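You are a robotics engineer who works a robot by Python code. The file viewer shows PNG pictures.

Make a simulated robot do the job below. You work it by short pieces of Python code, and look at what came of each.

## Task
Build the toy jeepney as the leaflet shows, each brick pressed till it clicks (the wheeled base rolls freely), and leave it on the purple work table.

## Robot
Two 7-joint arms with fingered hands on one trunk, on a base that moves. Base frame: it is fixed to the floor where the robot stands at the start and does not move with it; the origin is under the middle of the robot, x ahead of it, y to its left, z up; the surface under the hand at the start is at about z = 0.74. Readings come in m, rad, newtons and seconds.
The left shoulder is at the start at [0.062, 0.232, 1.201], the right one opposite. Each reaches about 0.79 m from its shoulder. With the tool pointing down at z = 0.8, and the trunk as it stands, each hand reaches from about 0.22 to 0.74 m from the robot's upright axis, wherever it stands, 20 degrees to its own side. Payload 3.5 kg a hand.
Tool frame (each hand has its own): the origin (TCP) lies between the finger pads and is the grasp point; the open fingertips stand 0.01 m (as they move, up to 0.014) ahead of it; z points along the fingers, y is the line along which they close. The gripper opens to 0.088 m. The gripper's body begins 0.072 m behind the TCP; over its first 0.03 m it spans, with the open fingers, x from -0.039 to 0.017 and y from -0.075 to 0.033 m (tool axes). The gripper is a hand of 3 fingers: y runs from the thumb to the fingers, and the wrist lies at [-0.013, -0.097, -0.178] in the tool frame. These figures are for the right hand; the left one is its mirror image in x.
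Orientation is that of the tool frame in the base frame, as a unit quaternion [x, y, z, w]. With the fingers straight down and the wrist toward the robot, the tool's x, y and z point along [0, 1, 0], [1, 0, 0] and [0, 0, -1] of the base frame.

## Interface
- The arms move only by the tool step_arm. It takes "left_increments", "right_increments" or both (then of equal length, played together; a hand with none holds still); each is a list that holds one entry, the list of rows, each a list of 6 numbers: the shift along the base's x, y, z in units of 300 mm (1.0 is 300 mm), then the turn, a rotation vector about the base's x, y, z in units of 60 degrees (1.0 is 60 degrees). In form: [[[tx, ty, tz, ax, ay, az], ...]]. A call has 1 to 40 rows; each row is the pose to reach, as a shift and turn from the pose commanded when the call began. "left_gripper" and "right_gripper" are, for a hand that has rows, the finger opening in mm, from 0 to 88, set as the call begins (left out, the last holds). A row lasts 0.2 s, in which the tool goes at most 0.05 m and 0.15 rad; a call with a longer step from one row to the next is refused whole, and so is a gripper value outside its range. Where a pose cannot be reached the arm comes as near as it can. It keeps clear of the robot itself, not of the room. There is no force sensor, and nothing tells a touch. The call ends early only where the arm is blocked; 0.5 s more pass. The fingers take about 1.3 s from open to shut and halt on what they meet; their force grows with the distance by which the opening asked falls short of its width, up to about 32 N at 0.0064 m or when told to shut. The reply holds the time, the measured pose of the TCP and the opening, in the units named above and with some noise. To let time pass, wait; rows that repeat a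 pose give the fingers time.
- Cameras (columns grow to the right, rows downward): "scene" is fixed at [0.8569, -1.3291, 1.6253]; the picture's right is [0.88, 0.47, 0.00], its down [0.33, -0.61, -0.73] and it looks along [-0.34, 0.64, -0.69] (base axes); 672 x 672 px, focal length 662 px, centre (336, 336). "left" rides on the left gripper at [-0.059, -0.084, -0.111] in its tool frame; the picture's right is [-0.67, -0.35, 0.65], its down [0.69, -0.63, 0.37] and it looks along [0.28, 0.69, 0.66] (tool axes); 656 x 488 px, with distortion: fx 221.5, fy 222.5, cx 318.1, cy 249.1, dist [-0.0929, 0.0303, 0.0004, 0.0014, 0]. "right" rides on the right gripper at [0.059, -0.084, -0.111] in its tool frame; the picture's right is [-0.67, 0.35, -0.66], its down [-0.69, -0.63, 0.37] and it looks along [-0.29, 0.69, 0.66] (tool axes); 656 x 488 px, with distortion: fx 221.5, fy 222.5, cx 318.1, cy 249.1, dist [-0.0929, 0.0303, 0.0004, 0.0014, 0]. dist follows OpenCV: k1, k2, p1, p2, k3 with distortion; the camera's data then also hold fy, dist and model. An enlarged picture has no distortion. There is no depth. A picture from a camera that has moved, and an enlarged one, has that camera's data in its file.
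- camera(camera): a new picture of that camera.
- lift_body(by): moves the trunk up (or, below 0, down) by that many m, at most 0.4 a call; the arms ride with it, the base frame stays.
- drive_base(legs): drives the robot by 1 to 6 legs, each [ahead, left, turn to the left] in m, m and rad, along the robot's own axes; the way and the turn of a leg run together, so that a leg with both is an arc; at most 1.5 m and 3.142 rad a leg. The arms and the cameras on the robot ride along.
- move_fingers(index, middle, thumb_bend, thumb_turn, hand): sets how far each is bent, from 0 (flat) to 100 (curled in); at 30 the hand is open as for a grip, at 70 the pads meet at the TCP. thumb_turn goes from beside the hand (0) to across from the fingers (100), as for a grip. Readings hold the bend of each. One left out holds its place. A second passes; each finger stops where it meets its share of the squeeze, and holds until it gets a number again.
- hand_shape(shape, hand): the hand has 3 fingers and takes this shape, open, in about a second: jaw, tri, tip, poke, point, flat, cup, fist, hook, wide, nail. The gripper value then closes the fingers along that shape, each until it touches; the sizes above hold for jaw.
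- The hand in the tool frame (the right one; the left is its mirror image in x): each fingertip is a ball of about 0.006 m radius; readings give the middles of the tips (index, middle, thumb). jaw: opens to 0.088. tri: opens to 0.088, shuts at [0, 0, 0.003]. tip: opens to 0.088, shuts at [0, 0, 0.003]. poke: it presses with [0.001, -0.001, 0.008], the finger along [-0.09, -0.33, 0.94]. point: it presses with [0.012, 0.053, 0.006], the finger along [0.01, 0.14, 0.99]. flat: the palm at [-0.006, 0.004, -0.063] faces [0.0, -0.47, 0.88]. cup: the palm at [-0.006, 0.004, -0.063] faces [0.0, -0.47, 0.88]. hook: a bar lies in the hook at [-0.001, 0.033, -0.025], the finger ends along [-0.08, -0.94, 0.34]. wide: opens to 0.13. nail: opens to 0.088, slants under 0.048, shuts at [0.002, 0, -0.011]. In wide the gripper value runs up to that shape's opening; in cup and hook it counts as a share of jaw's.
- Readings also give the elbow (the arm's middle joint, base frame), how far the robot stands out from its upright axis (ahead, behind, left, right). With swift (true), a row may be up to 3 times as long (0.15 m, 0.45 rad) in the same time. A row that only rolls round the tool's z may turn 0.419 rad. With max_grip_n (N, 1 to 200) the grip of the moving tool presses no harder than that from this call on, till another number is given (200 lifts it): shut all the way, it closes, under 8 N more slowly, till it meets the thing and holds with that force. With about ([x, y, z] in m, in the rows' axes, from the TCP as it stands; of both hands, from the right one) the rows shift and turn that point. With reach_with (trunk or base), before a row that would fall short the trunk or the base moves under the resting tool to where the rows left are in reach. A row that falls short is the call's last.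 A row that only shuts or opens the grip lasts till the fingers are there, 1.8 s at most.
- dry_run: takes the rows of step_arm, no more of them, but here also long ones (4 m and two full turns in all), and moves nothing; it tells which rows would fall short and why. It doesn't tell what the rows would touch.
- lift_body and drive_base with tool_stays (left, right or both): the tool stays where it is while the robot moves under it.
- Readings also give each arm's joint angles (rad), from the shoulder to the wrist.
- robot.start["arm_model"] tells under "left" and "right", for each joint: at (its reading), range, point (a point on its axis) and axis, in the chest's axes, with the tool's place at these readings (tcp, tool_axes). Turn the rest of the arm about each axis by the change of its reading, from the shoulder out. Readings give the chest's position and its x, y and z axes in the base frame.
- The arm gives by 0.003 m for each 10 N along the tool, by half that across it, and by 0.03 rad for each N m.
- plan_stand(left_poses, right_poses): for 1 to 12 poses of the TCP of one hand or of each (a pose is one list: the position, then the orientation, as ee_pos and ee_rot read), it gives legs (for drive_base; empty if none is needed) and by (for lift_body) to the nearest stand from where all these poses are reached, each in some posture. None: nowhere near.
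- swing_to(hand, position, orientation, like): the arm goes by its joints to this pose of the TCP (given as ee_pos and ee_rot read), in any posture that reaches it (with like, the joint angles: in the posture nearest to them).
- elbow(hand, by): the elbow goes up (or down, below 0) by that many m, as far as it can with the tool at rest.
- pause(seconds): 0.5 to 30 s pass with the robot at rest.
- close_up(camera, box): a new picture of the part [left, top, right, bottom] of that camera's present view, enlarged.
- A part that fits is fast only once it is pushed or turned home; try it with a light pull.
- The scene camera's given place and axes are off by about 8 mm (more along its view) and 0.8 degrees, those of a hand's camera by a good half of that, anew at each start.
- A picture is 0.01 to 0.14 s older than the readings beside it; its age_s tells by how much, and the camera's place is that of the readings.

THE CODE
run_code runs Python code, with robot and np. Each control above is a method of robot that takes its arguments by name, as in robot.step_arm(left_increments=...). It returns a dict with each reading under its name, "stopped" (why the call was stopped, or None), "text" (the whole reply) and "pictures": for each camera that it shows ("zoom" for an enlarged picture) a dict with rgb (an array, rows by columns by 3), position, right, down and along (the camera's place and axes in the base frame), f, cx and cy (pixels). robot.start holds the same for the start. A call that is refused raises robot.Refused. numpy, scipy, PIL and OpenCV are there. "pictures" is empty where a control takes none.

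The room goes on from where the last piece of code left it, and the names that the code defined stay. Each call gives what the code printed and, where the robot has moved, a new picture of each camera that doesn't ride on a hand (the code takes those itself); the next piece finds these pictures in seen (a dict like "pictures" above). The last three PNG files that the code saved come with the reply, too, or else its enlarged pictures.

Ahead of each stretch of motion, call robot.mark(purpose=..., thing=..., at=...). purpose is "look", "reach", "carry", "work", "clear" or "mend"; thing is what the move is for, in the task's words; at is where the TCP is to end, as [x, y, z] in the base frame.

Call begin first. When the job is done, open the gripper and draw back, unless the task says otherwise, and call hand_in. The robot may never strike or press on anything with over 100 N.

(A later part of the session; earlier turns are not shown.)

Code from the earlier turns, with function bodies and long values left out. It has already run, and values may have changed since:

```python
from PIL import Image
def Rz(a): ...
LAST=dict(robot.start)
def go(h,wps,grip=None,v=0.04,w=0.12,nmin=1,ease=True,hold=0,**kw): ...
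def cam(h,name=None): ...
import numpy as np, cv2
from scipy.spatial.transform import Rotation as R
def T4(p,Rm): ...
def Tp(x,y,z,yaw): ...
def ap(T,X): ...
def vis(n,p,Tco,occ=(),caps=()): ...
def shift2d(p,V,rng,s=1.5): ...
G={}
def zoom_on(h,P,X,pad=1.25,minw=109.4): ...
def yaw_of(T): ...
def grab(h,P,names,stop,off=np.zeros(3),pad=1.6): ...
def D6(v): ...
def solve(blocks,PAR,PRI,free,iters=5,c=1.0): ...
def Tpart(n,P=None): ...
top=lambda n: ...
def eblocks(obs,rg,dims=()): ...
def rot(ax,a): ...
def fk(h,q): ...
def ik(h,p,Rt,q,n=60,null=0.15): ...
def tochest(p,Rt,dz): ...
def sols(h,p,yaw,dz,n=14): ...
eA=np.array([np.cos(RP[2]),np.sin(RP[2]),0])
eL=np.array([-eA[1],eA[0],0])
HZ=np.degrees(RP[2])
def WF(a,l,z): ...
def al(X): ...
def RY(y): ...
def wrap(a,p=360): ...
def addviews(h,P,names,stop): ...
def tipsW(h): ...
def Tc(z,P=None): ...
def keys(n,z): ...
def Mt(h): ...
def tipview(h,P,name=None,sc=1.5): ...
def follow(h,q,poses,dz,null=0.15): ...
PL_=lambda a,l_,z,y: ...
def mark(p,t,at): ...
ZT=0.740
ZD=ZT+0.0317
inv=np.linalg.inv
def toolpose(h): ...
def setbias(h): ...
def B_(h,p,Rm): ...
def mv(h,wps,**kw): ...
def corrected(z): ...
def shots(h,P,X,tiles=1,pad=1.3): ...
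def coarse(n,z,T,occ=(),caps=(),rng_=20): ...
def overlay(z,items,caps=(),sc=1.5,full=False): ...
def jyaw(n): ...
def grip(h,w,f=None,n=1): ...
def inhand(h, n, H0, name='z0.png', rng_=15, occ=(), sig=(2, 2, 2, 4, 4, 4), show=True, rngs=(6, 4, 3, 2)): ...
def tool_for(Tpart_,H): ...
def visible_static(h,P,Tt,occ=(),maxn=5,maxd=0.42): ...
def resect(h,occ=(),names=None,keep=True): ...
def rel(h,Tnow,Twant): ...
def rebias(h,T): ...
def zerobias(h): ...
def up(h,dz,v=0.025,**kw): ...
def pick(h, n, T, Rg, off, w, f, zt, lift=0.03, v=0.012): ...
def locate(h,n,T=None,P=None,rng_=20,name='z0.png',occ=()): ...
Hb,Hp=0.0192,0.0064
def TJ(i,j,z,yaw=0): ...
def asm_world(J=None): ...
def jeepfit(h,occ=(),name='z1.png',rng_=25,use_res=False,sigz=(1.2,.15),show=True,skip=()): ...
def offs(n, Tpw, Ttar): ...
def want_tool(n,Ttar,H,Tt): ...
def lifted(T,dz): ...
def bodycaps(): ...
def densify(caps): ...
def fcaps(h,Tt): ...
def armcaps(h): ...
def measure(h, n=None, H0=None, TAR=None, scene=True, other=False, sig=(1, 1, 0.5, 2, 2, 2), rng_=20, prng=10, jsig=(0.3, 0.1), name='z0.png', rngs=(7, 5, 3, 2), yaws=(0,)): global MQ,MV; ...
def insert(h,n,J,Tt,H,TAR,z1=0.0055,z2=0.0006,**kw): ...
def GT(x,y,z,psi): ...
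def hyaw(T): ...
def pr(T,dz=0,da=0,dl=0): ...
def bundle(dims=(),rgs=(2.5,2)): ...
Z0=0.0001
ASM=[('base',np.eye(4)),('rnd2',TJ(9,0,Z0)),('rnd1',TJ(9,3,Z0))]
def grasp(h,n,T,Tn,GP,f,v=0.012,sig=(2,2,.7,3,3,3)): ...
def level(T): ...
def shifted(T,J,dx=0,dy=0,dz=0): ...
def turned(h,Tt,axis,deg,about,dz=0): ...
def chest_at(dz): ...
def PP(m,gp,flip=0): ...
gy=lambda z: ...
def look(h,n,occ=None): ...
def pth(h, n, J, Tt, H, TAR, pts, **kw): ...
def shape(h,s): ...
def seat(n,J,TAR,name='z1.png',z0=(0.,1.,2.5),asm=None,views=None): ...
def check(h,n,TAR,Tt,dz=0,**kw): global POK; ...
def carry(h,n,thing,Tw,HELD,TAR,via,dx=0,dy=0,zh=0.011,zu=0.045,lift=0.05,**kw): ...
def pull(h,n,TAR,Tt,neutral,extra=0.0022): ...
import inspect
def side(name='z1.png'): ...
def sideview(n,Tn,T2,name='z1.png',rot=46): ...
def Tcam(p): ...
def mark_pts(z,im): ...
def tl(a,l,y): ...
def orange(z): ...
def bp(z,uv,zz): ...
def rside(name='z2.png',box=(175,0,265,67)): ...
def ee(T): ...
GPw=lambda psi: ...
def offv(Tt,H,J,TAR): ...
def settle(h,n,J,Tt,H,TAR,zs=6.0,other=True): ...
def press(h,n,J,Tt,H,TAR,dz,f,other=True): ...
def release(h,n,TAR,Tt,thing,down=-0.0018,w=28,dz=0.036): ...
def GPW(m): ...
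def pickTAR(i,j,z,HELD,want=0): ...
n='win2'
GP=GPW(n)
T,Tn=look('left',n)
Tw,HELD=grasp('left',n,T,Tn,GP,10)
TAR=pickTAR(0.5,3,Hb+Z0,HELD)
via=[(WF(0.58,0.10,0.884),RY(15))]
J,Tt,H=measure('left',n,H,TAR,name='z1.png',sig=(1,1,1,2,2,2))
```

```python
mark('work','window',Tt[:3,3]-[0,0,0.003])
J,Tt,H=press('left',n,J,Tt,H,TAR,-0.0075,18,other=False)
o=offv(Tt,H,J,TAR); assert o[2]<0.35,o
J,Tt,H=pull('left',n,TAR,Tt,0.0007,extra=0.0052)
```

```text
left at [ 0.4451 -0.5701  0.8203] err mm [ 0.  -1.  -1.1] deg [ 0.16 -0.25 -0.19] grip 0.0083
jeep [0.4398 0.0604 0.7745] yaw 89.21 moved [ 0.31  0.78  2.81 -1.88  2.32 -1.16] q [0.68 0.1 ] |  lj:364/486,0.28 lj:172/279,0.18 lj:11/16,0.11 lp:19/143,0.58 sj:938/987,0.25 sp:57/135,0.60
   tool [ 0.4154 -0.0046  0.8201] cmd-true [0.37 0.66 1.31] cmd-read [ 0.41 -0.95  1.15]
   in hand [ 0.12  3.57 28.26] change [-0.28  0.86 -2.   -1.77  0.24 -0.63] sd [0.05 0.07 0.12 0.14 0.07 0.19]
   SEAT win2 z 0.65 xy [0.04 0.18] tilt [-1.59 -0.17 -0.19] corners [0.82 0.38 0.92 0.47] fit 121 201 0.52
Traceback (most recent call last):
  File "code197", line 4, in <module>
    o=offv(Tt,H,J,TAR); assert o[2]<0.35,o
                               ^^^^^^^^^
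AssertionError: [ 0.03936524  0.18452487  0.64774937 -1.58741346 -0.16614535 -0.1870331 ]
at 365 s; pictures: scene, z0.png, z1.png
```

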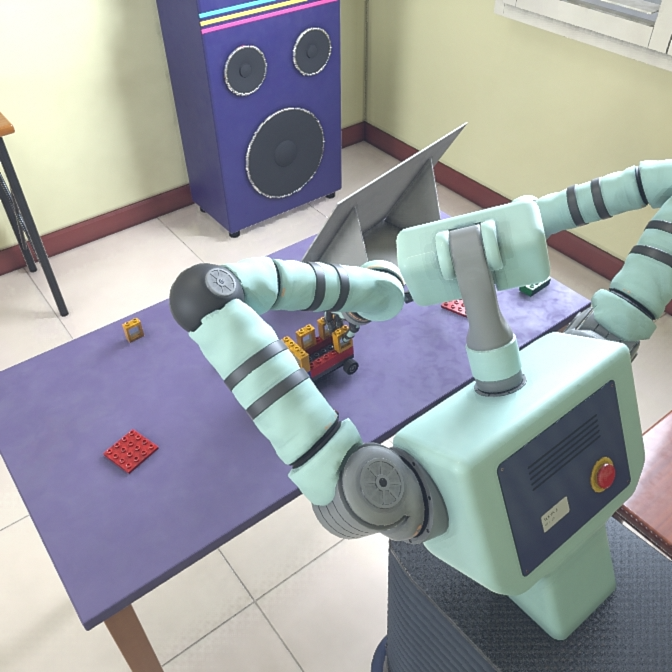

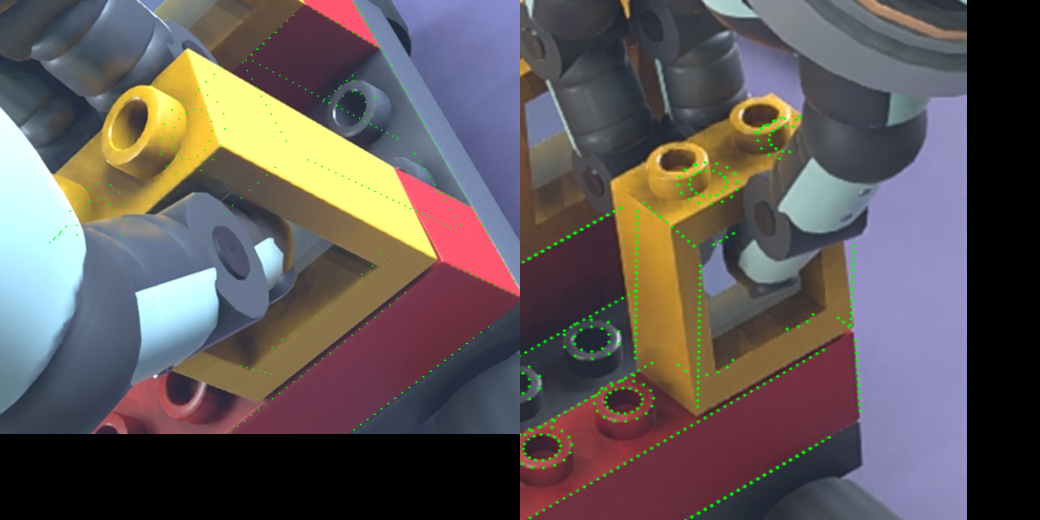

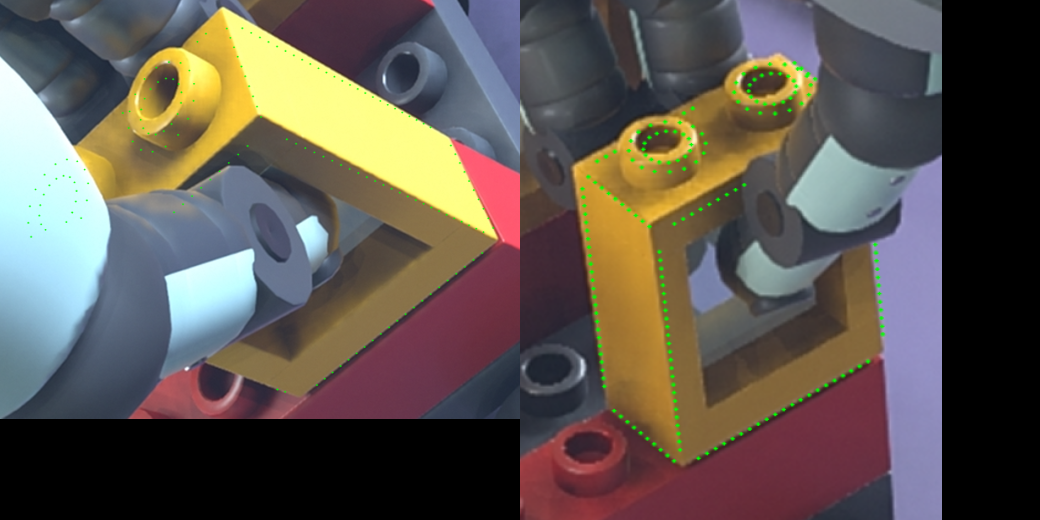

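```python
Jx_=J.copy(); G['base']=Jx_
Tt0=toolpose('left')[0]
best=None
for rx in (-3,-5,-7):
    H0=inv(Tt)@J@TAR@D6([0,0,0.8,rx,0,0])
    H1,z=inhand('left',n,H0,sig=(3,3,3,6,6,6),rngs=(10,7,5,3,2),show=False)
G['base']=Jx_
J,Tt,H=measure('left',n,H1,TAR,name='z1.png',sig=(2,2,2,4,4,4),jsig=(2,2))
print('tips in part',(ap(inv(H),np.array(LAST['left_fingertips']))*1e3).round(1))
print(np.degrees(R.from_matrix(Rz(-HZ)@J[:3,:3]).as_euler('ZYX')))
```

```text
win2 in hand: change mm/deg [-0.13  0.5   0.43  1.53 -0.11  0.64] sd [0.07 0.11 0.16 0.1  0.08 0.08] fit 138 0.19 0.93
win2 in hand: change mm/deg [-0.07 -0.1   0.47 -0.41 -0.25  0.6 ] sd [0.07 0.12 0.17 0.1  0.08 0.08] fit 138 0.17 0.91
win2 in hand: change mm/deg [-0.03 -0.8   0.29 -2.43 -0.31  0.55] sd [0.07 0.12 0.17 0.1  0.08 0.09] fit 139 0.2 0.91
jeep [0.4397 0.0605 0.7748] yaw 89.25 moved [-0.14  0.14  0.32  0.01 -0.04  0.04] q [0.69 0.73] |  lj:392/509,0.22 lj:191/297,0.17 lp:137/169,0.17 sj:921/967,0.25 sp:183/189,0.21
   tool [ 0.4153 -0.0044  0.8204] cmd-true [0.44 0.55 1.04] cmd-read [ 0.41 -0.95  1.15]
   in hand [ 2.23 -0.03 22.79] change [-0.05 -0.09 -0.09 -0.1   0.07 -0.14] sd [0.04 0.06 0.09 0.07 0.06 0.08]
   >> win2 off mm [0.12 0.01 0.45] deg [-4.48 -0.03 -0.44]
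tips in part [[ 6.4  4.  21.3]
 [-5.2  4.7 23. ]
 [ 2.5 -6.7 22.6]]
[89.24614422  1.87403197  2.27393504]
at 365 s; pictures: z1.png
```

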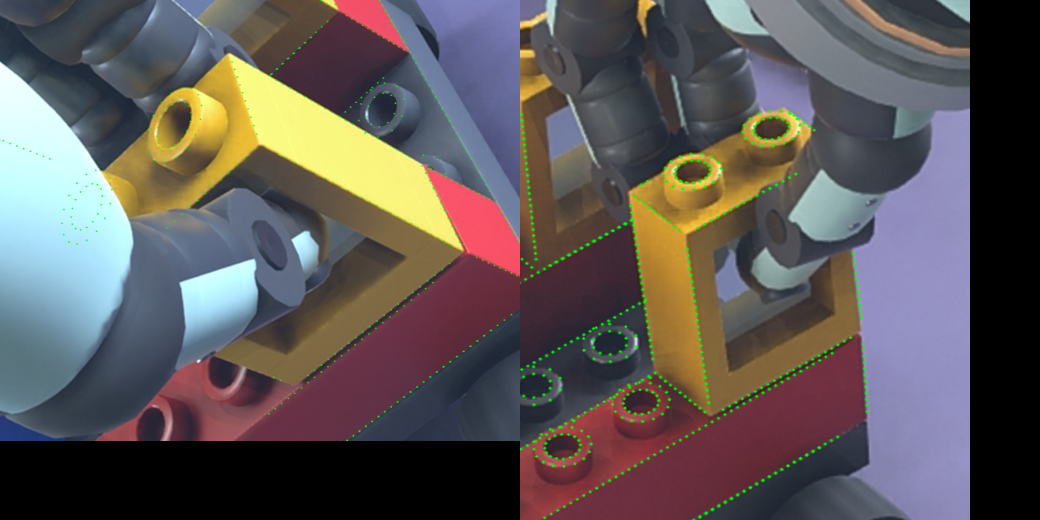

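```python
Jl=Tp(*WF(0.4386,0.0598,ZD),np.radians(HZ+89.25)); G['base']=Jl
mark('work','window',(Jl@TAR@inv(H))[:3,3])
pth('left',n,Jl,Tt,H,TAR,[(0,0,0.3,-3.0,0,0,4),(0,0,-2.0,-0.5,0,0,2),(0,0,-4.2,0.3,0,0,2)])
H1,z=inhand('left',n,H,sig=(3,3,3,6,6,6),rngs=(10,7,5,3,2),show=False)
J,Tt,H=measure('left',n,H1,TAR,name='z0.png',sig=(2,2,2,4,4,4),jsig=(2,2))
v_=seat(n,J,TAR)
print('tips in part',(ap(inv(H),np.array(LAST['left_fingertips']))*1e3).round(1))
```

```text
grip 0.0057 q [ 2.65  0.71 -1.78  2.23  1.76 -1.68  2.68]
win2 in hand: change mm/deg [-2.74 -2.22 -1.56  0.77 -1.42  5.4 ] sd [0.06 0.1  0.15 0.09 0.08 0.08] fit 141 0.16 0.89
jeep [0.438  0.056  0.7713] yaw 88.85 moved [-0.59 -3.77 -0.42  0.05 -0.05 -0.4 ] q [0.69 0.71] |  lj:385/484,0.21 lj:164/248,0.18 lp:139/172,0.19 sj:530/558,0.30 sp:162/168,0.21
   tool [ 0.4117 -0.0071  0.8119] cmd-true [-0.64  1.19 -1.55] cmd-read [ 0.64  1.32 -1.72]
   in hand [-0.72 -2.6  21.02] change [-0.02 -0.1  -0.17 -0.12  0.1  -0.05] sd [0.04 0.06 0.09 0.07 0.06 0.08]
   >> win2 off mm [ 0.05 -0.44  0.24] deg [-0.2  -0.46 -4.67]
   SEAT win2 z -0.01 xy [-0.12 -0.07] tilt [ 0.49 -0.29 -0.19] corners [-0.16 -0.02  0.01  0.14] fit 124 196 0.55
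tips in part [[ 7.3  4.2 19.9]
 [-8.   3.5 20.5]
 [ 2.9 -5.3 19.5]]
at 367 s; pictures: scene, z0.png, z1.png
```

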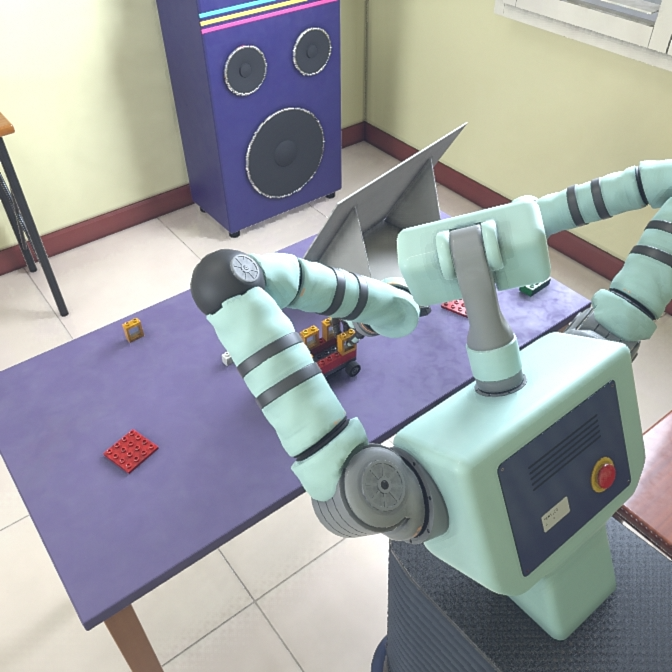

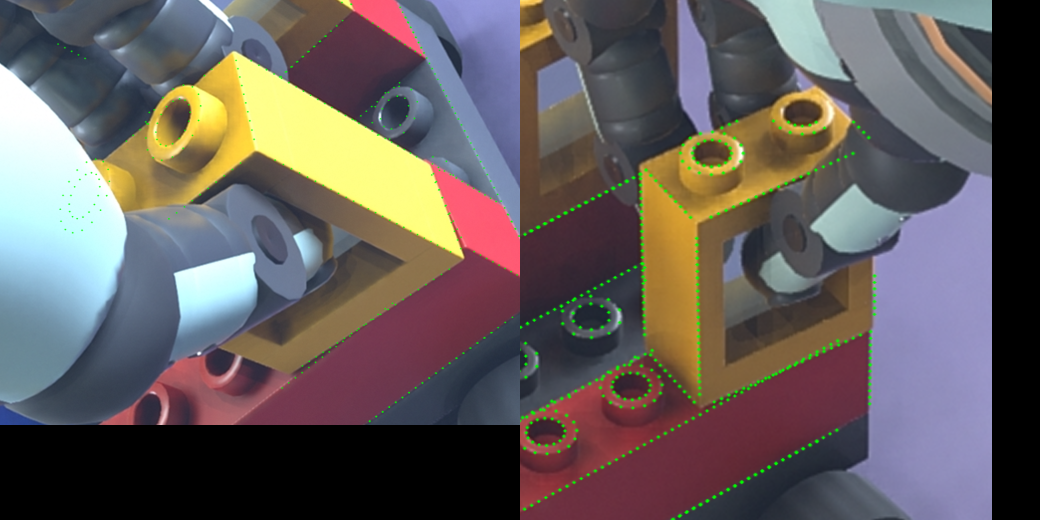

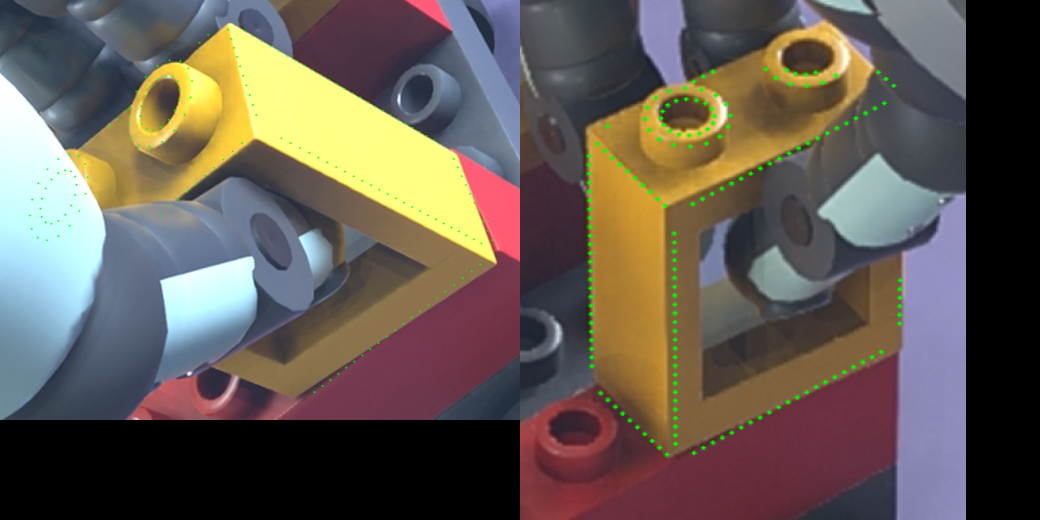

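```python
pth('left',n,J,Tt,H,TAR,[(0,0,0.0,0,0,0.5,3),(0,0,-1.3,0,0,0.5,2)])
H1,z=inhand('left',n,H,sig=(3,3,3,6,6,6),rngs=(10,7,5,3,2),show=False)
J,Tt,H=measure('left',n,H1,TAR,name='z0.png',sig=(2,2,2,4,4,4),jsig=(2,2))
v_=seat(n,J,TAR)
print('tips in part',(ap(inv(H),np.array(LAST['left_fingertips']))*1e3).round(1))
```

```text
grip 0.0059 q [ 2.7   0.66 -1.81  2.2   1.84 -1.71  2.76]
win2 in hand: change mm/deg [ 0.85  0.89  0.7   0.42 -1.35  4.27] sd [0.06 0.1  0.16 0.09 0.09 0.08] fit 135 0.14 0.93
jeep [0.4395 0.0561 0.7697] yaw 88.7 moved [ 1.47  0.06 -2.03 -0.06 -0.19 -0.15] q [0.62 0.66] |  lj:416/552,0.21 lj:225/341,0.21 lj:18/82,0.17 lp:115/148,0.31 sj:313/333,0.23 sp:100/178,0.31
   tool [ 0.413  -0.0076  0.8103] cmd-true [-1.56  1.55 -1.42] cmd-read [ 1.1   0.87 -3.37]
   in hand [ 0.07 -1.5  22.26] change [ 0.22  0.43  0.59  0.16 -0.22  0.23] sd [0.04 0.06 0.08 0.07 0.06 0.09]
   >> win2 off mm [-0.43  0.81 -0.92] deg [-0.64 -0.98 -4.29]
   SEAT win2 z 0.36 xy [-0.07 -0.1 ] tilt [ 0.56 -0.05 -0.14] corners [0.27 0.42 0.29 0.45] fit 140 232 0.6
tips in part [[ 8.3  2.3 21.5]
 [-7.1  2.1 22.6]
 [ 4.1 -6.6 20.3]]
at 368 s; pictures: scene, z0.png, z1.png
```

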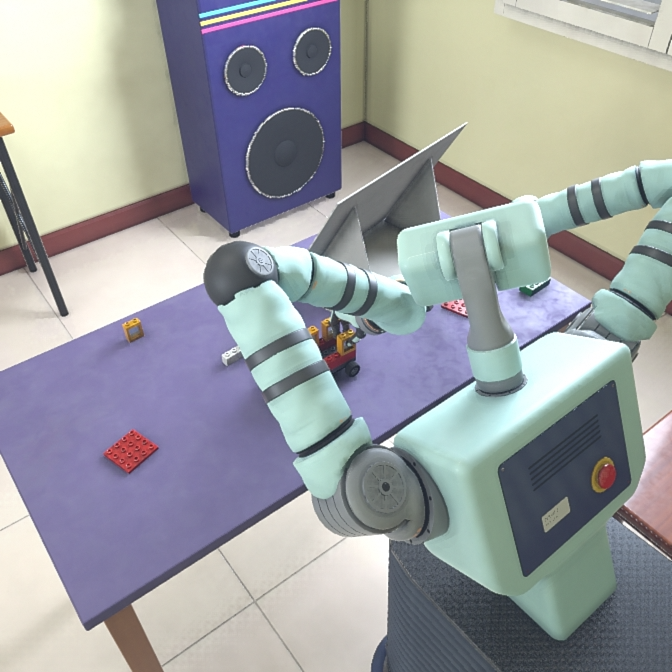

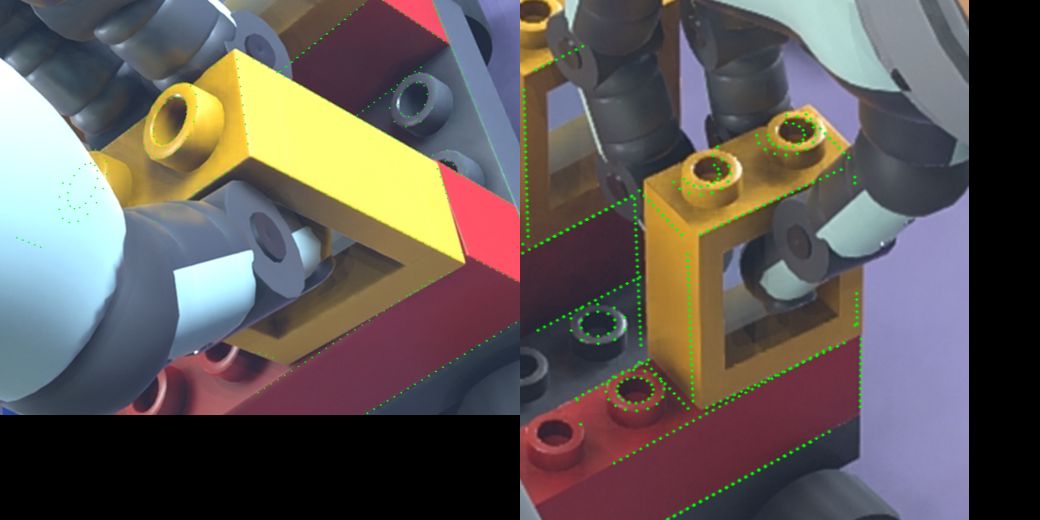

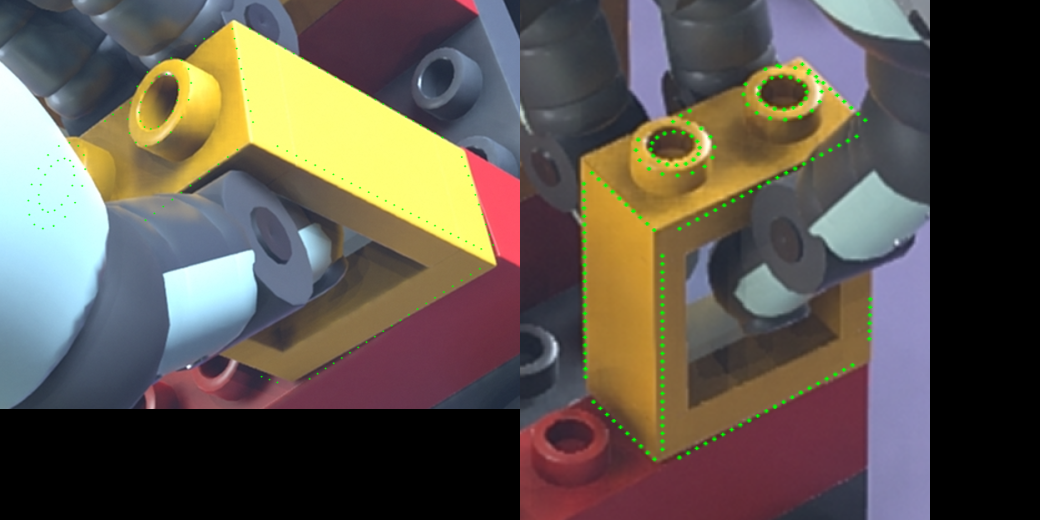

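```python
print('hand in place frame',(inv(J@TAR)@Tt)[:3,3].round(4),np.degrees(R.from_matrix((inv(J@TAR)@Tt@inv(GT(0,0,0,90)))[:3,:3]).as_rotvec()).round(1))
mark('mend','window',Tt[:3,3]+[0,0,0.002])
up('left',0.0028,v=0.003,ease=False)
grip('left',22)
H1,z=inhand('left',n,H,sig=(3,3,3,6,6,6),rngs=(10,7,5,3,2),show=False)
G['base']=Tp(*WF(0.4383,0.056,ZD),np.radians(HZ+88.8))
J,Tt,H=measure('left',n,H1,TAR,name='z0.png',sig=(2,2,2,4,4,4),jsig=(.5,.3))
print('tips in part',(ap(inv(H),np.array(LAST['left_fingertips']))*1e3).round(1))
```

```text
hand in place frame [ 0.0004 -0.0009  0.0213] [8.4 1.8 8.8]
left at [ 0.4516 -0.5686  0.8124] err mm [1.7 0.2 0.8] deg [-0.23  0.14  0.07] grip 0.0055
grip 0.0291 tips [[-0.0035, 0.0224, 0.0035], [0.0109, 0.0254, 0.004], [0.0003, -0.0166, 0.0024]] bend [54.0, 53.0, 59.0, 100.0] t 370.6
win2 in hand: change mm/deg [-0.93 -0.1   0.97 -0.76  0.35  1.3 ] sd [0.08 0.19 0.25 0.14 0.1  0.16] fit 54 0.23 0.89
jeep [0.4436 0.0573 0.7722] yaw 89.54 moved [ 5.26  1.25  0.49 -0.19  0.22  0.74] q [0.17 0.32] |  lj:145/518,0.55 lj:80/318,0.79 lj:11/116,0.25 lp:70/180,0.28 sj:110/296,0.69 sp:69/201,0.40
   tool [ 0.4109 -0.0076  0.8089] cmd-true [0.53 1.55 2.73] cmd-read [ 0.39 -0.53 -0.77]
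   in hand [-3.27 -4.46 22.89] change [-2.77 -3.83 -0.49 -2.06  1.79 -9.57] sd [0.03 0.03 0.05 0.05 0.06 0.09]
   >> win2 off mm [ 4.2  -8.67 -6.28] deg [2.64 0.45 3.35]
tips in part [[ -1.4  24.5  22.2]
 [-16.   26.4  22.3]
 [ -2.1 -14.5  19.1]]
at 372 s; pictures: scene, z0.png
```

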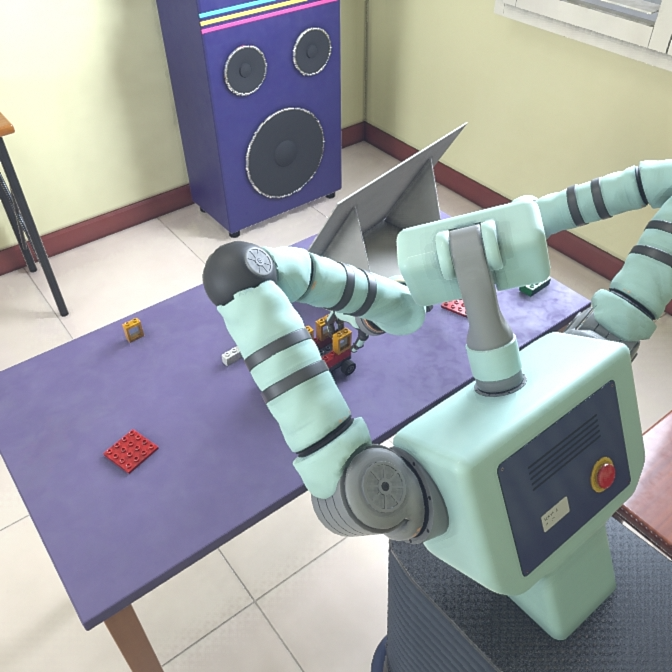

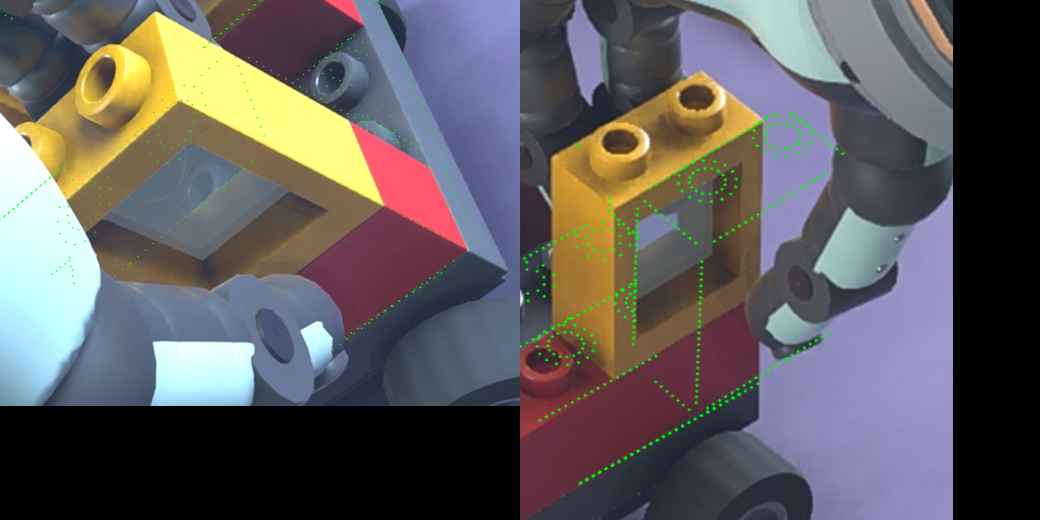

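```python
pl=cam('left','z0.png')
Ps=dict(cam('scene'),cam='scene'); zs=zoom_on('scene',Ps,np.array([WF(0.39,-0.03,ZT),WF(0.50,0.07,ZT+0.09)]),1.1); Image.fromarray(zs['rgb']).resize((1100,1100),Image.BICUBIC).save('z1.png')
def findjeep(h,J0,das=(-.004,0,.004,.008,.012),dls=(-.006,0,.006),yaws=(-3,0,3,6,9),extra=()):
    # coarse search of the jeep's place on the table in the hand camera
    Tt,P=toolpose(h); C=ap(J0,np.array([[x,y,z] for x in (-.08,0.0) for y in (-.032,.032) for z in (0,.06)]))
    z=zoom_on(h,corrected(P),C,1.15); Ti=inv(Tc(z)); caps=fcaps(h,Tt)+[(ap(Tt,np.array([0,-0.045,-0.065])),ap(Tt,np.array([0,-0.09,-0.17])),0.022)]
    cp=[(ap(Ti,a),ap(Ti,b),r_) for a,b,r_ in densify(caps)]; A=ASM+list(extra); out=[]
    for da in das:
      for dl in dls:
        for y in yaws:
            Jc=Tp(*(J0[:3,3]+eA*da+eL*dl),yaw_of(J0)+np.radians(y)); it=[(m,Ti@Jc@T) for m,T in A]; Vs=[]
            for (m,T),(_,Tl) in zip(it,A):
                V=vis(m,z,T,[x for x in it if x[0]!=m],cp); V['X']=ap(Tl,V['X']); Vs.append(V)
            V={k:np.concatenate([V[k] for V in Vs]) for k in Vs[0]}
            d,sc_=shift2d(z,V,14,1.5); out.append((np.max(sc_),da,dl,y,d))
    out.sort(key=lambda x:-x[0]); return out[:5]
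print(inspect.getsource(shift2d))
```

```text
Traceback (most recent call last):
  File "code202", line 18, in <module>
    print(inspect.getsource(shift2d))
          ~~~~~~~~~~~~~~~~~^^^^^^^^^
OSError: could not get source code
at 372 s; pictures: z0.png, z1.png
```

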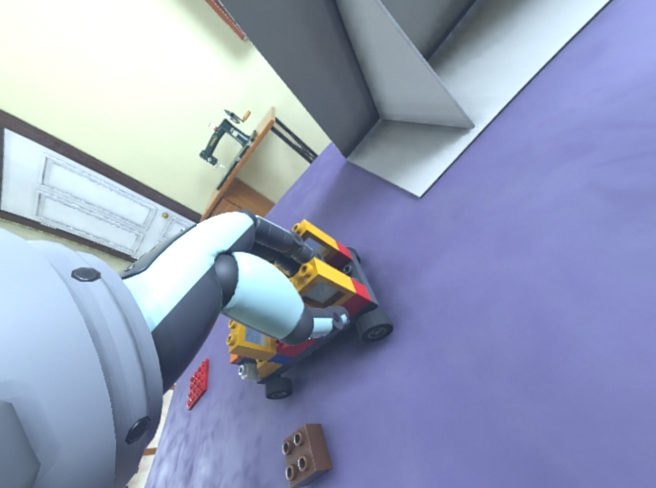

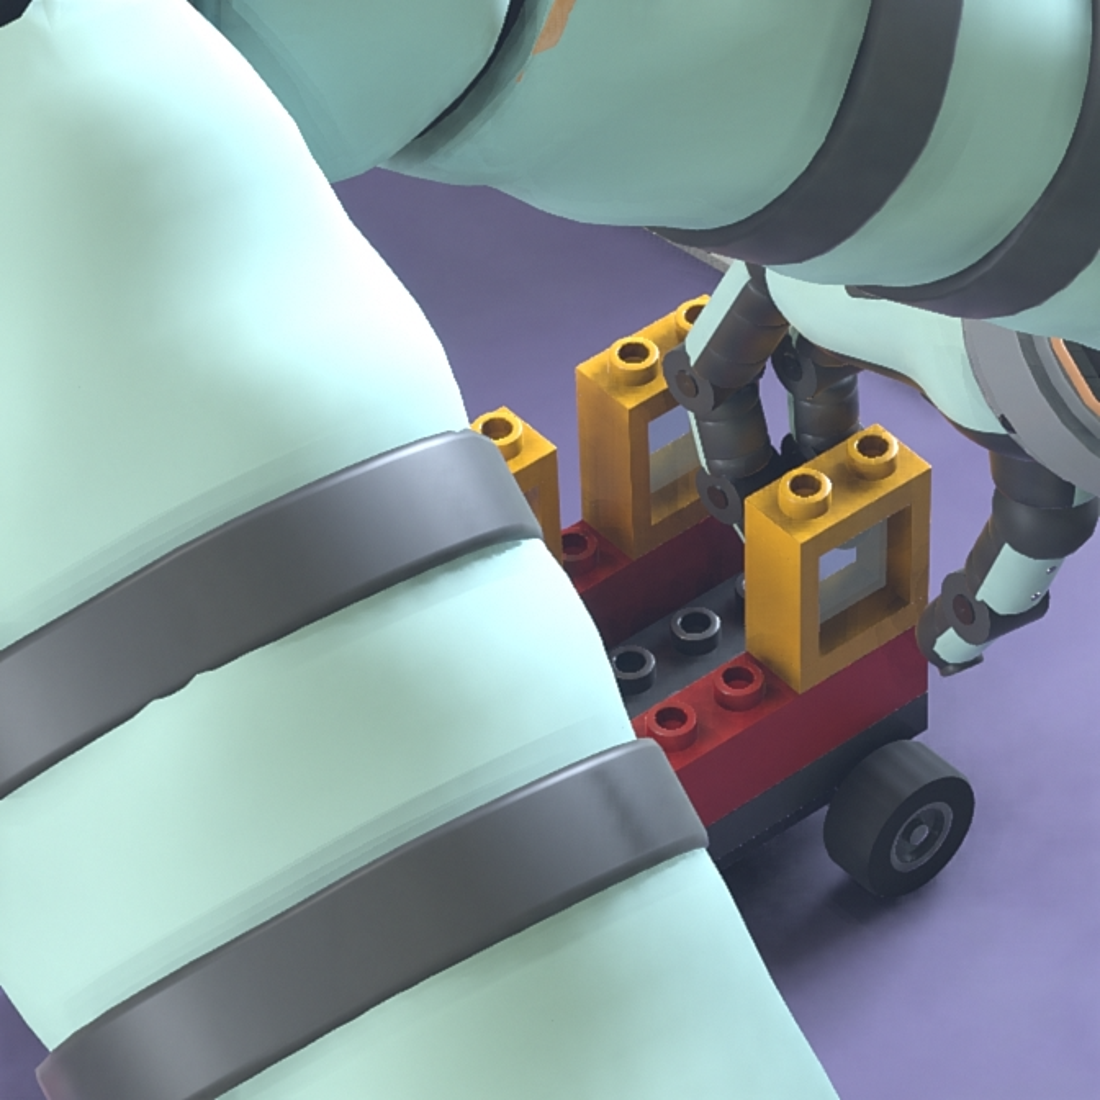

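```python
k_=672/1100
obs_=[((807,487),1,3,3*Hb),((872,445),0,3,3*Hb),((634,355),1,0,3*Hb),((497,429),3,0,3*Hb),((738,682),2,3,Hb),((672,720),3,3,Hb)]
A_=[];B2=[]
for u,i,j,zz in obs_:
    X=bp(zs,(np.array(u)+.5)*k_-.5,ZD+zz+0.0042)[0]; A_.append([(i-4.5)*.016,(j-1.5)*.016]); B2.append(X[:2])
A_=np.array(A_);B2=np.array(B2); a0=A_.mean(0); b0=B2.mean(0); Hm=(A_-a0).T@(B2-b0); ang=np.arctan2(Hm[0,1]-Hm[1,0],Hm[0,0]+Hm[1,1])
R2=np.array([[np.cos(ang),-np.sin(ang)],[np.sin(ang),np.cos(ang)]]); t2=b0-R2@a0; print(np.abs(A_@R2.T+t2-B2).max())
G['base']=Tp(t2[0],t2[1],ZD,ang); print(al(G['base'][:3,3]),wrap(np.degrees(ang)-HZ))
H0=inv(toolpose('left')[0])@G['base']@TAR
J,Tt,H=measure('left',n,H0,TAR,name='z0.png',sig=(2,2,2,3,3,3),jsig=(.5,.5))
v_=seat(n,J,TAR)
print('tips in jeep',(ap(inv(J)@Tt,np.array(LAST['left_fingertips']))*1e3).round(1))
```

```text
0.0006114015969150843
[0.4408211  0.06316065 0.7717    ] 92.35895747654564
jeep [0.442  0.0625 0.7712] yaw 92.45 moved [ 1.17 -0.68 -0.52 -0.06  0.05  0.09] q [0.58 0.69] |  lj:321/463,0.24 lj:123/248,0.19 lp:145/186,0.27 sj:239/248,0.34 sp:226/228,0.21
   tool [ 0.4107 -0.0069  0.8109] cmd-true [0.76 0.78 0.77] cmd-read [ 0.39 -0.53 -0.77]
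   in hand [ 2.55  7.6  21.55] change [-0.72 -0.11  0.43 -0.97 -0.32  0.51] sd [0.04 0.07 0.08 0.07 0.06 0.08]
   >> win2 off mm [0.04 0.07 0.14] deg [ 1.03  0.02 -0.64]
   SEAT win2 z 0.12 xy [0.   0.04] tilt [ 0.99  0.05 -0.32] corners [-0.    0.28 -0.03  0.25] fit 323 369 0.28
tips in jeep [[-69.4  11.4  39.3]
 [-54.8   9.7  39.6]
 [-69.1  50.3  34.8]]
at 372 s; pictures: z0.png, z1.png
```

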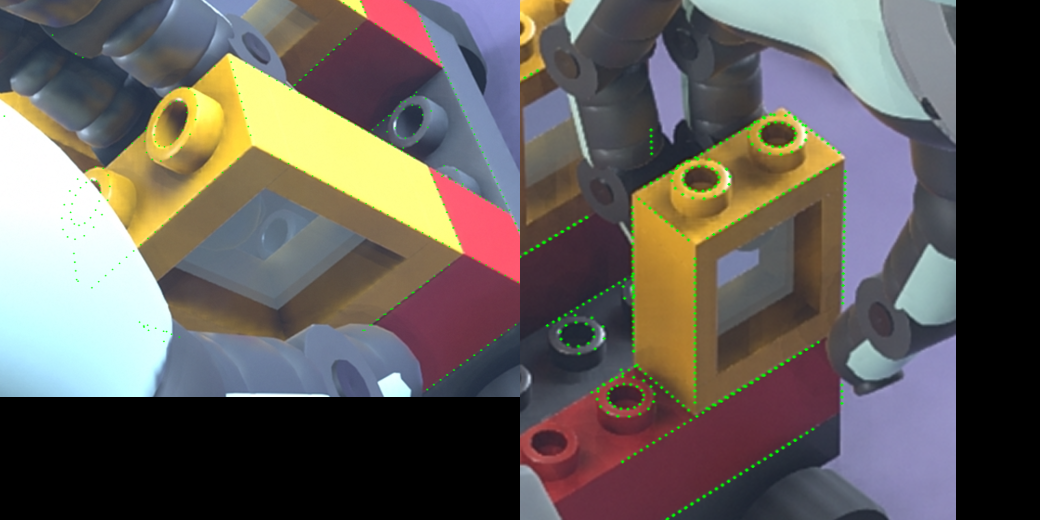

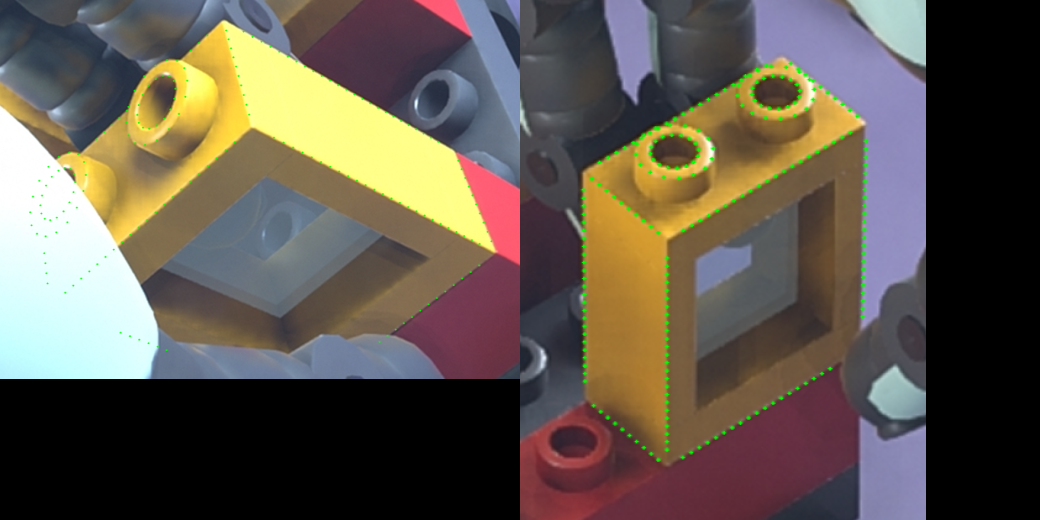

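```python
GPh=GT(0,0,0.0388,90)@T4([-0.001,0,0],np.eye(3))
Tw=J@TAR@GPh; print(hyaw(Tw))
w1=rel('left',Tt,shifted(Tt,J,dx=-0.001,dy=-0.0045))
w2=rel('left',Tt,shifted(Tw,J,dy=-0.001))
mark('work','window',Tw[:3,3])
go('left',[w1,w2],v=0.004,w=0.04,ease=False)
H0=inv(toolpose('left')[0])@G['base']@TAR
J,Tt,H=measure('left',n,H0,TAR,name='z0.png',sig=(2,2,2,3,3,3),jsig=(.5,.5))
v_=seat(n,J,TAR)
print('tips in part',(ap(inv(H),np.array(LAST['left_fingertips']))*1e3).round(1))
```

```text
2.448300951469747
left at [ 0.4377 -0.5682  0.8294] err mm [-0.6 -0.6 -0.7] deg [ 0.19 -0.1  -0.11] grip 0.0237
jeep [0.4446 0.0596 0.7713] yaw 94.55 moved [ 2.58 -2.91 -0.38 -0.    0.02  2.1 ] q [0.69 0.88] |  lj:411/526,0.25 lj:164/268,0.16 lj:33/43,0.12 lp:188/203,0.34 sj:958/1010,0.27 sp:192/195,0.35
   tool [ 0.4224 -0.0026  0.8299] cmd-true [ 0.21 -0.02  0.2 ] cmd-read [-0.32 -0.82  0.74]
   in hand [-3.52  3.34 38.93] change [-3.57  3.91  0.07 -1.04  0.07 -1.67] sd [0.02 0.03 0.04 0.05 0.05 0.08]
   >> win2 off mm [ 0.02 -0.02  0.38] deg [ 0.85 -0.01 -0.45]
   SEAT win2 z 0.36 xy [-0.01 -0.  ] tilt [ 0.86  0.05 -0.2 ] corners [0.26 0.5  0.23 0.47] fit 328 380 0.32
tips in part [[  1.3  14.3  35.5]
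 [-12.1  14.6  36.2]
 [ -4.6 -19.1  36.9]]
at 374 s; pictures: scene, z0.png, z1.png
```

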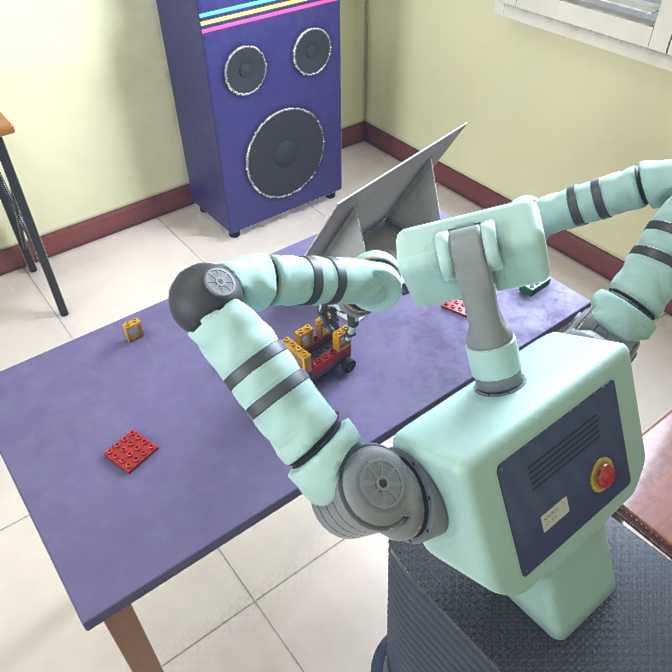

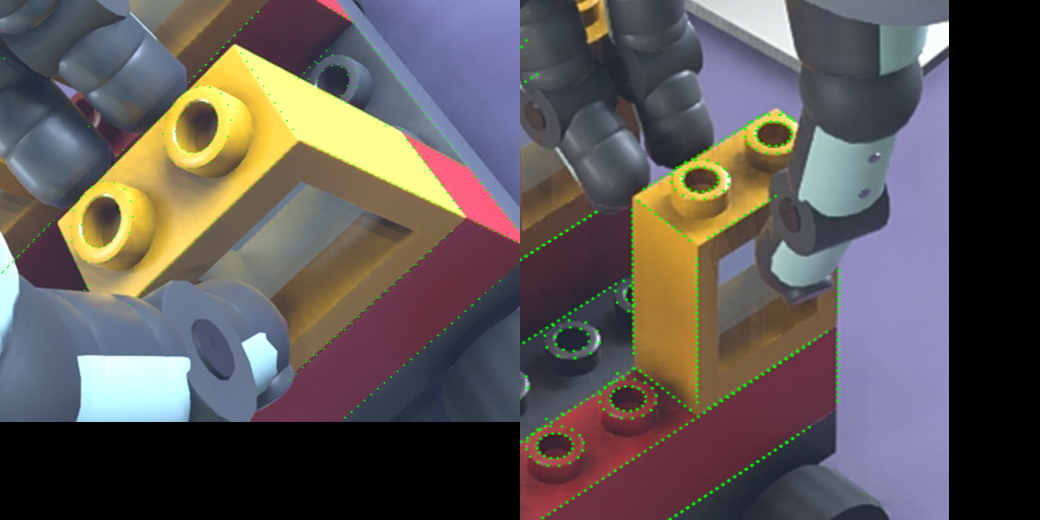

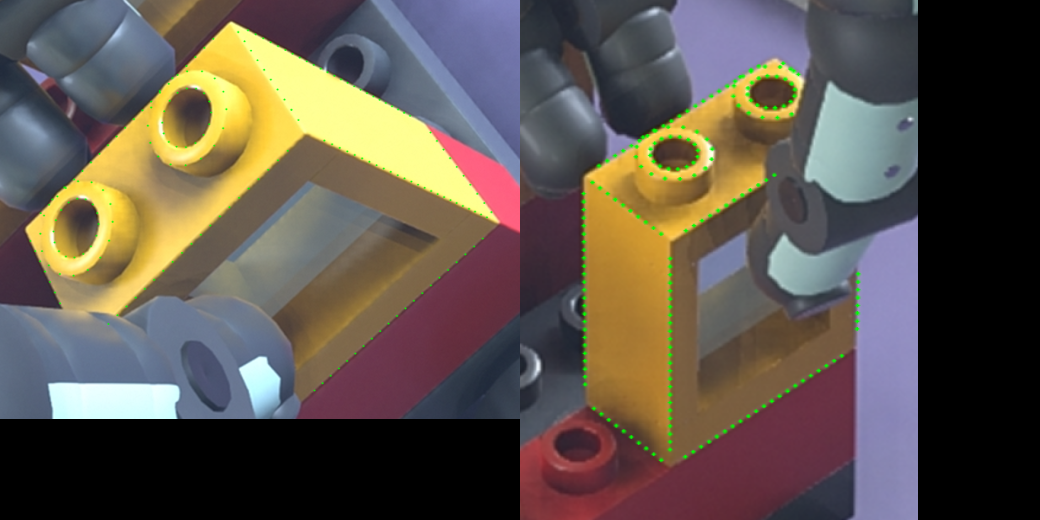

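```python
Tw=J@TAR@GPh
go('left',[rel('left',Tt,Tw)],v=0.003,w=0.03,ease=False)
grip('left',0,12)
J,Tt,H=check('left',n,TAR,Tt)
print('tips in part',(ap(inv(H),np.array(LAST['left_fingertips']))*1e3).round(1))
up('left',-0.0045,v=0.0016,ease=False)
J,Tt,H=check('left',n,TAR,Tt,jsig=(1.5,2))
print('tips in part',(ap(inv(H),np.array(LAST['left_fingertips']))*1e3).round(1))
```

```text
left at [ 0.4357 -0.5623  0.8297] err mm [-1.2 -0.3  0.1] deg [-0.15 -0.05 -0.04] grip 0.0237
grip 0.0132 tips [[-0.0046, 0.0104, 0.0025], [0.0086, 0.0121, 0.003], [0.0001, -0.0116, 0.0022]] bend [65.0, 65.0, 64.0, 100.0] t 375.6
jeep [0.4451 0.0594 0.7712] yaw 95.0 moved [ 0.56 -0.14 -0.55  0.02  0.18  0.44] q [0.77 0.84] |  lj:429/521,0.21 lj:229/299,0.20 lj:56/56,0.12 lp:156/168,0.33 sj:834/877,0.33 sp:179/183,0.23
   tool [ 0.4262 -0.0074  0.8285] cmd-true [-0.13  0.22  1.17] cmd-read [-1.02 -1.04 -0.17]
   in hand [ 0.55  0.54 37.79] change [ 0.84  2.19  0.62  1.28 -0.06  0.07] sd [0.03 0.05 0.09 0.06 0.05 0.07]
   SEAT win2 z 0.15 xy [ 0.01 -0.06] tilt [-1.    0.05 -0.25] corners [ 0.3   0.02  0.27 -0.01] fit 281 334 0.26
tips in part [[  5.4   9.   35.5]
 [ -7.8  10.7  35.1]
 [  0.7 -13.   35.3]]
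left at [ 0.4365 -0.5618  0.8286] err mm [-0.4  0.2  3.5] deg [ 0.01 -0.08 -0.2 ] grip 0.0124
jeep [0.445  0.0591 0.7712] yaw 94.98 moved [-0.08 -0.32 -0.54  0.03  0.13 -0.01] q [0.75 0.81] |  lj:411/509,0.24 lj:189/267,0.18 lj:26/30,0.10 lp:151/165,0.32 sj:832/873,0.30 sp:180/184,0.21
   tool [ 0.4258 -0.0079  0.8273] cmd-true [ 0.27  0.78 -2.14] cmd-read [-0.51  0.05 -3.47]
   in hand [ 0.77  0.77 36.75] change [-0.49 -0.14  0.91  0.58 -0.01  0.26] sd [0.03 0.06 0.09 0.06 0.05 0.07]
   SEAT win2 z 0.03 xy [ 0.03 -0.04] tilt [-0.4   0.11 -0.11] corners [ 0.12  0.01  0.06 -0.05] fit 298 327 0.24
tips in part [[  5.6   9.   34.4]
 [ -8.6  10.7  34.8]
 [  0.8 -12.9  34.4]]
at 377 s; pictures: scene, z0.png, z1.png
```

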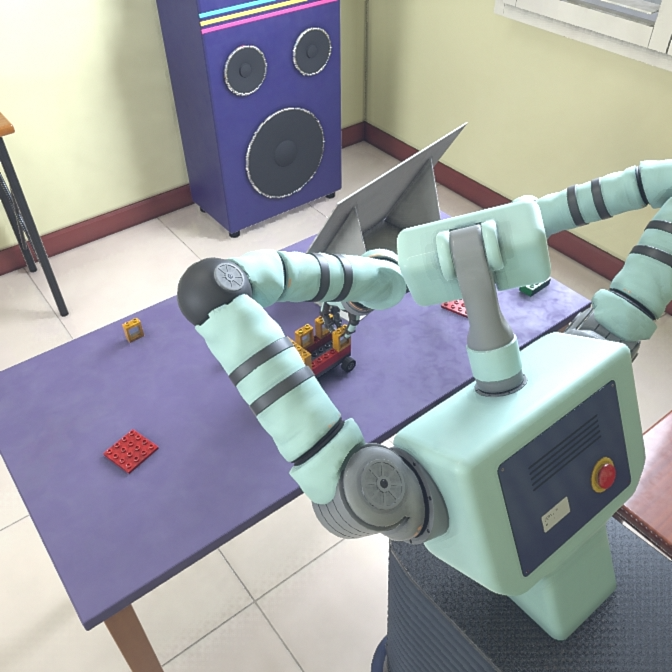

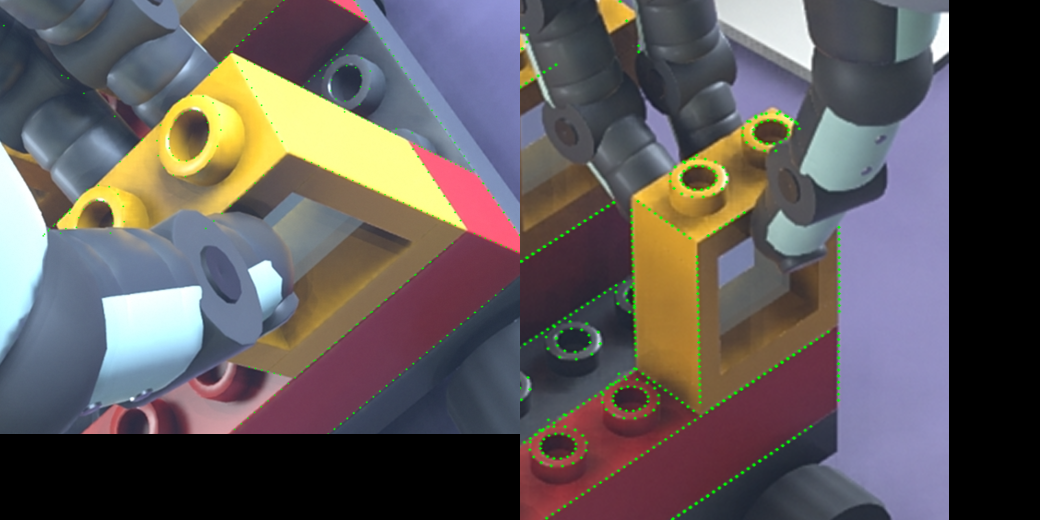

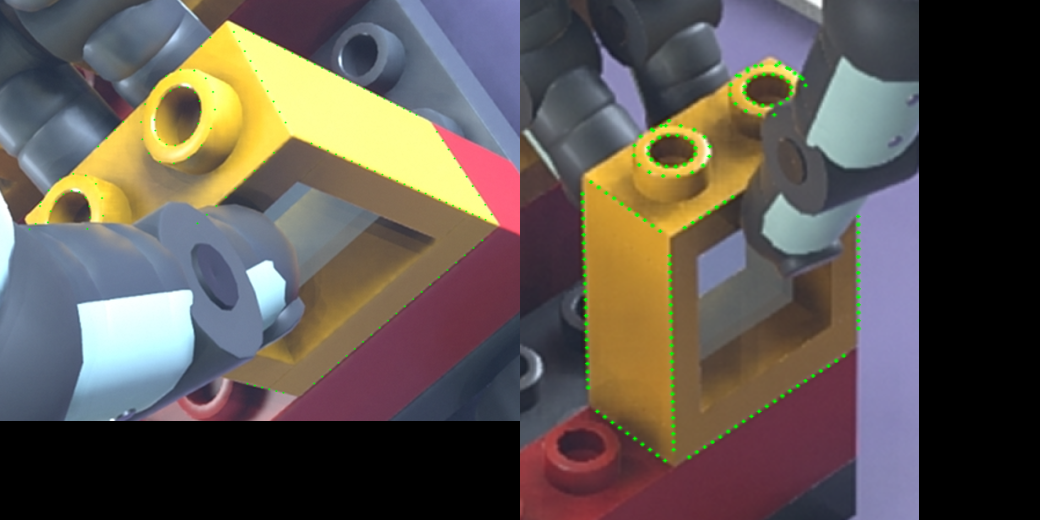

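```python
up('left',-0.0010,v=0.0016,ease=False)
J,Tt,H=check('left',n,TAR,Tt,jsig=(1.5,2))
J,Tt,H=pull('left',n,TAR,Tt,0.0007,extra=0.0040)
```

```text
left at [ 0.436  -0.5616  0.8284] err mm [-0.9  0.4  4.3] deg [ 0.01 -0.08 -0.2 ] grip 0.0125
jeep [0.4452 0.0592 0.771 ] yaw 94.98 moved [ 0.11  0.04 -0.66  0.03  0.14 -0.  ] q [0.75 0.85] |  lj:411/509,0.22 lj:198/274,0.19 lj:28/31,0.08 lp:154/162,0.29 sj:830/870,0.32 sp:183/186,0.25
   tool [ 0.4263 -0.0079  0.8269] cmd-true [-0.25  0.79 -2.8 ] cmd-read [-1.04  0.03 -4.27]
   in hand [ 0.81  0.37 36.53] change [-0.1   0.09  0.81  0.61 -0.07  0.22] sd [0.04 0.06 0.09 0.06 0.05 0.07]
   SEAT win2 z 0.03 xy [ 0.07 -0.04] tilt [-0.42  0.05 -0.09] corners [ 0.11 -0.01  0.08 -0.04] fit 301 336 0.29
left at [ 0.4371 -0.5629  0.8316] err mm [ 0.2 -0.9 -0. ] deg [-0.08 -0.14 -0.13] grip 0.0123
jeep [0.445  0.0577 0.7719] yaw 94.62 moved [-0.12 -1.44  0.17 -0.98  0.1  -0.37] q [0.72 0.8 ] |  lj:422/518,0.22 lj:209/286,0.18 lj:40/43,0.14 lp:151/163,0.33 sj:826/858,0.31 sp:122/182,0.23
   tool [ 0.4257 -0.0083  0.8303] cmd-true [0.36 1.12 1.33] cmd-read [ 0.48 -0.73  0.03]
   in hand [ 0.24  0.54 38.04] change [ 0.12 -1.18 -1.57  0.64 -1.03  0.67] sd [0.04 0.06 0.09 0.06 0.05 0.07]
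   SEAT win2 z 0.07 xy [ 0.03 -0.06] tilt [-0.37  0.04 -0.1 ] corners [0.13 0.03 0.11 0.01] fit 300 325 0.26
at 378 s; pictures: scene, z0.png, z1.png
```

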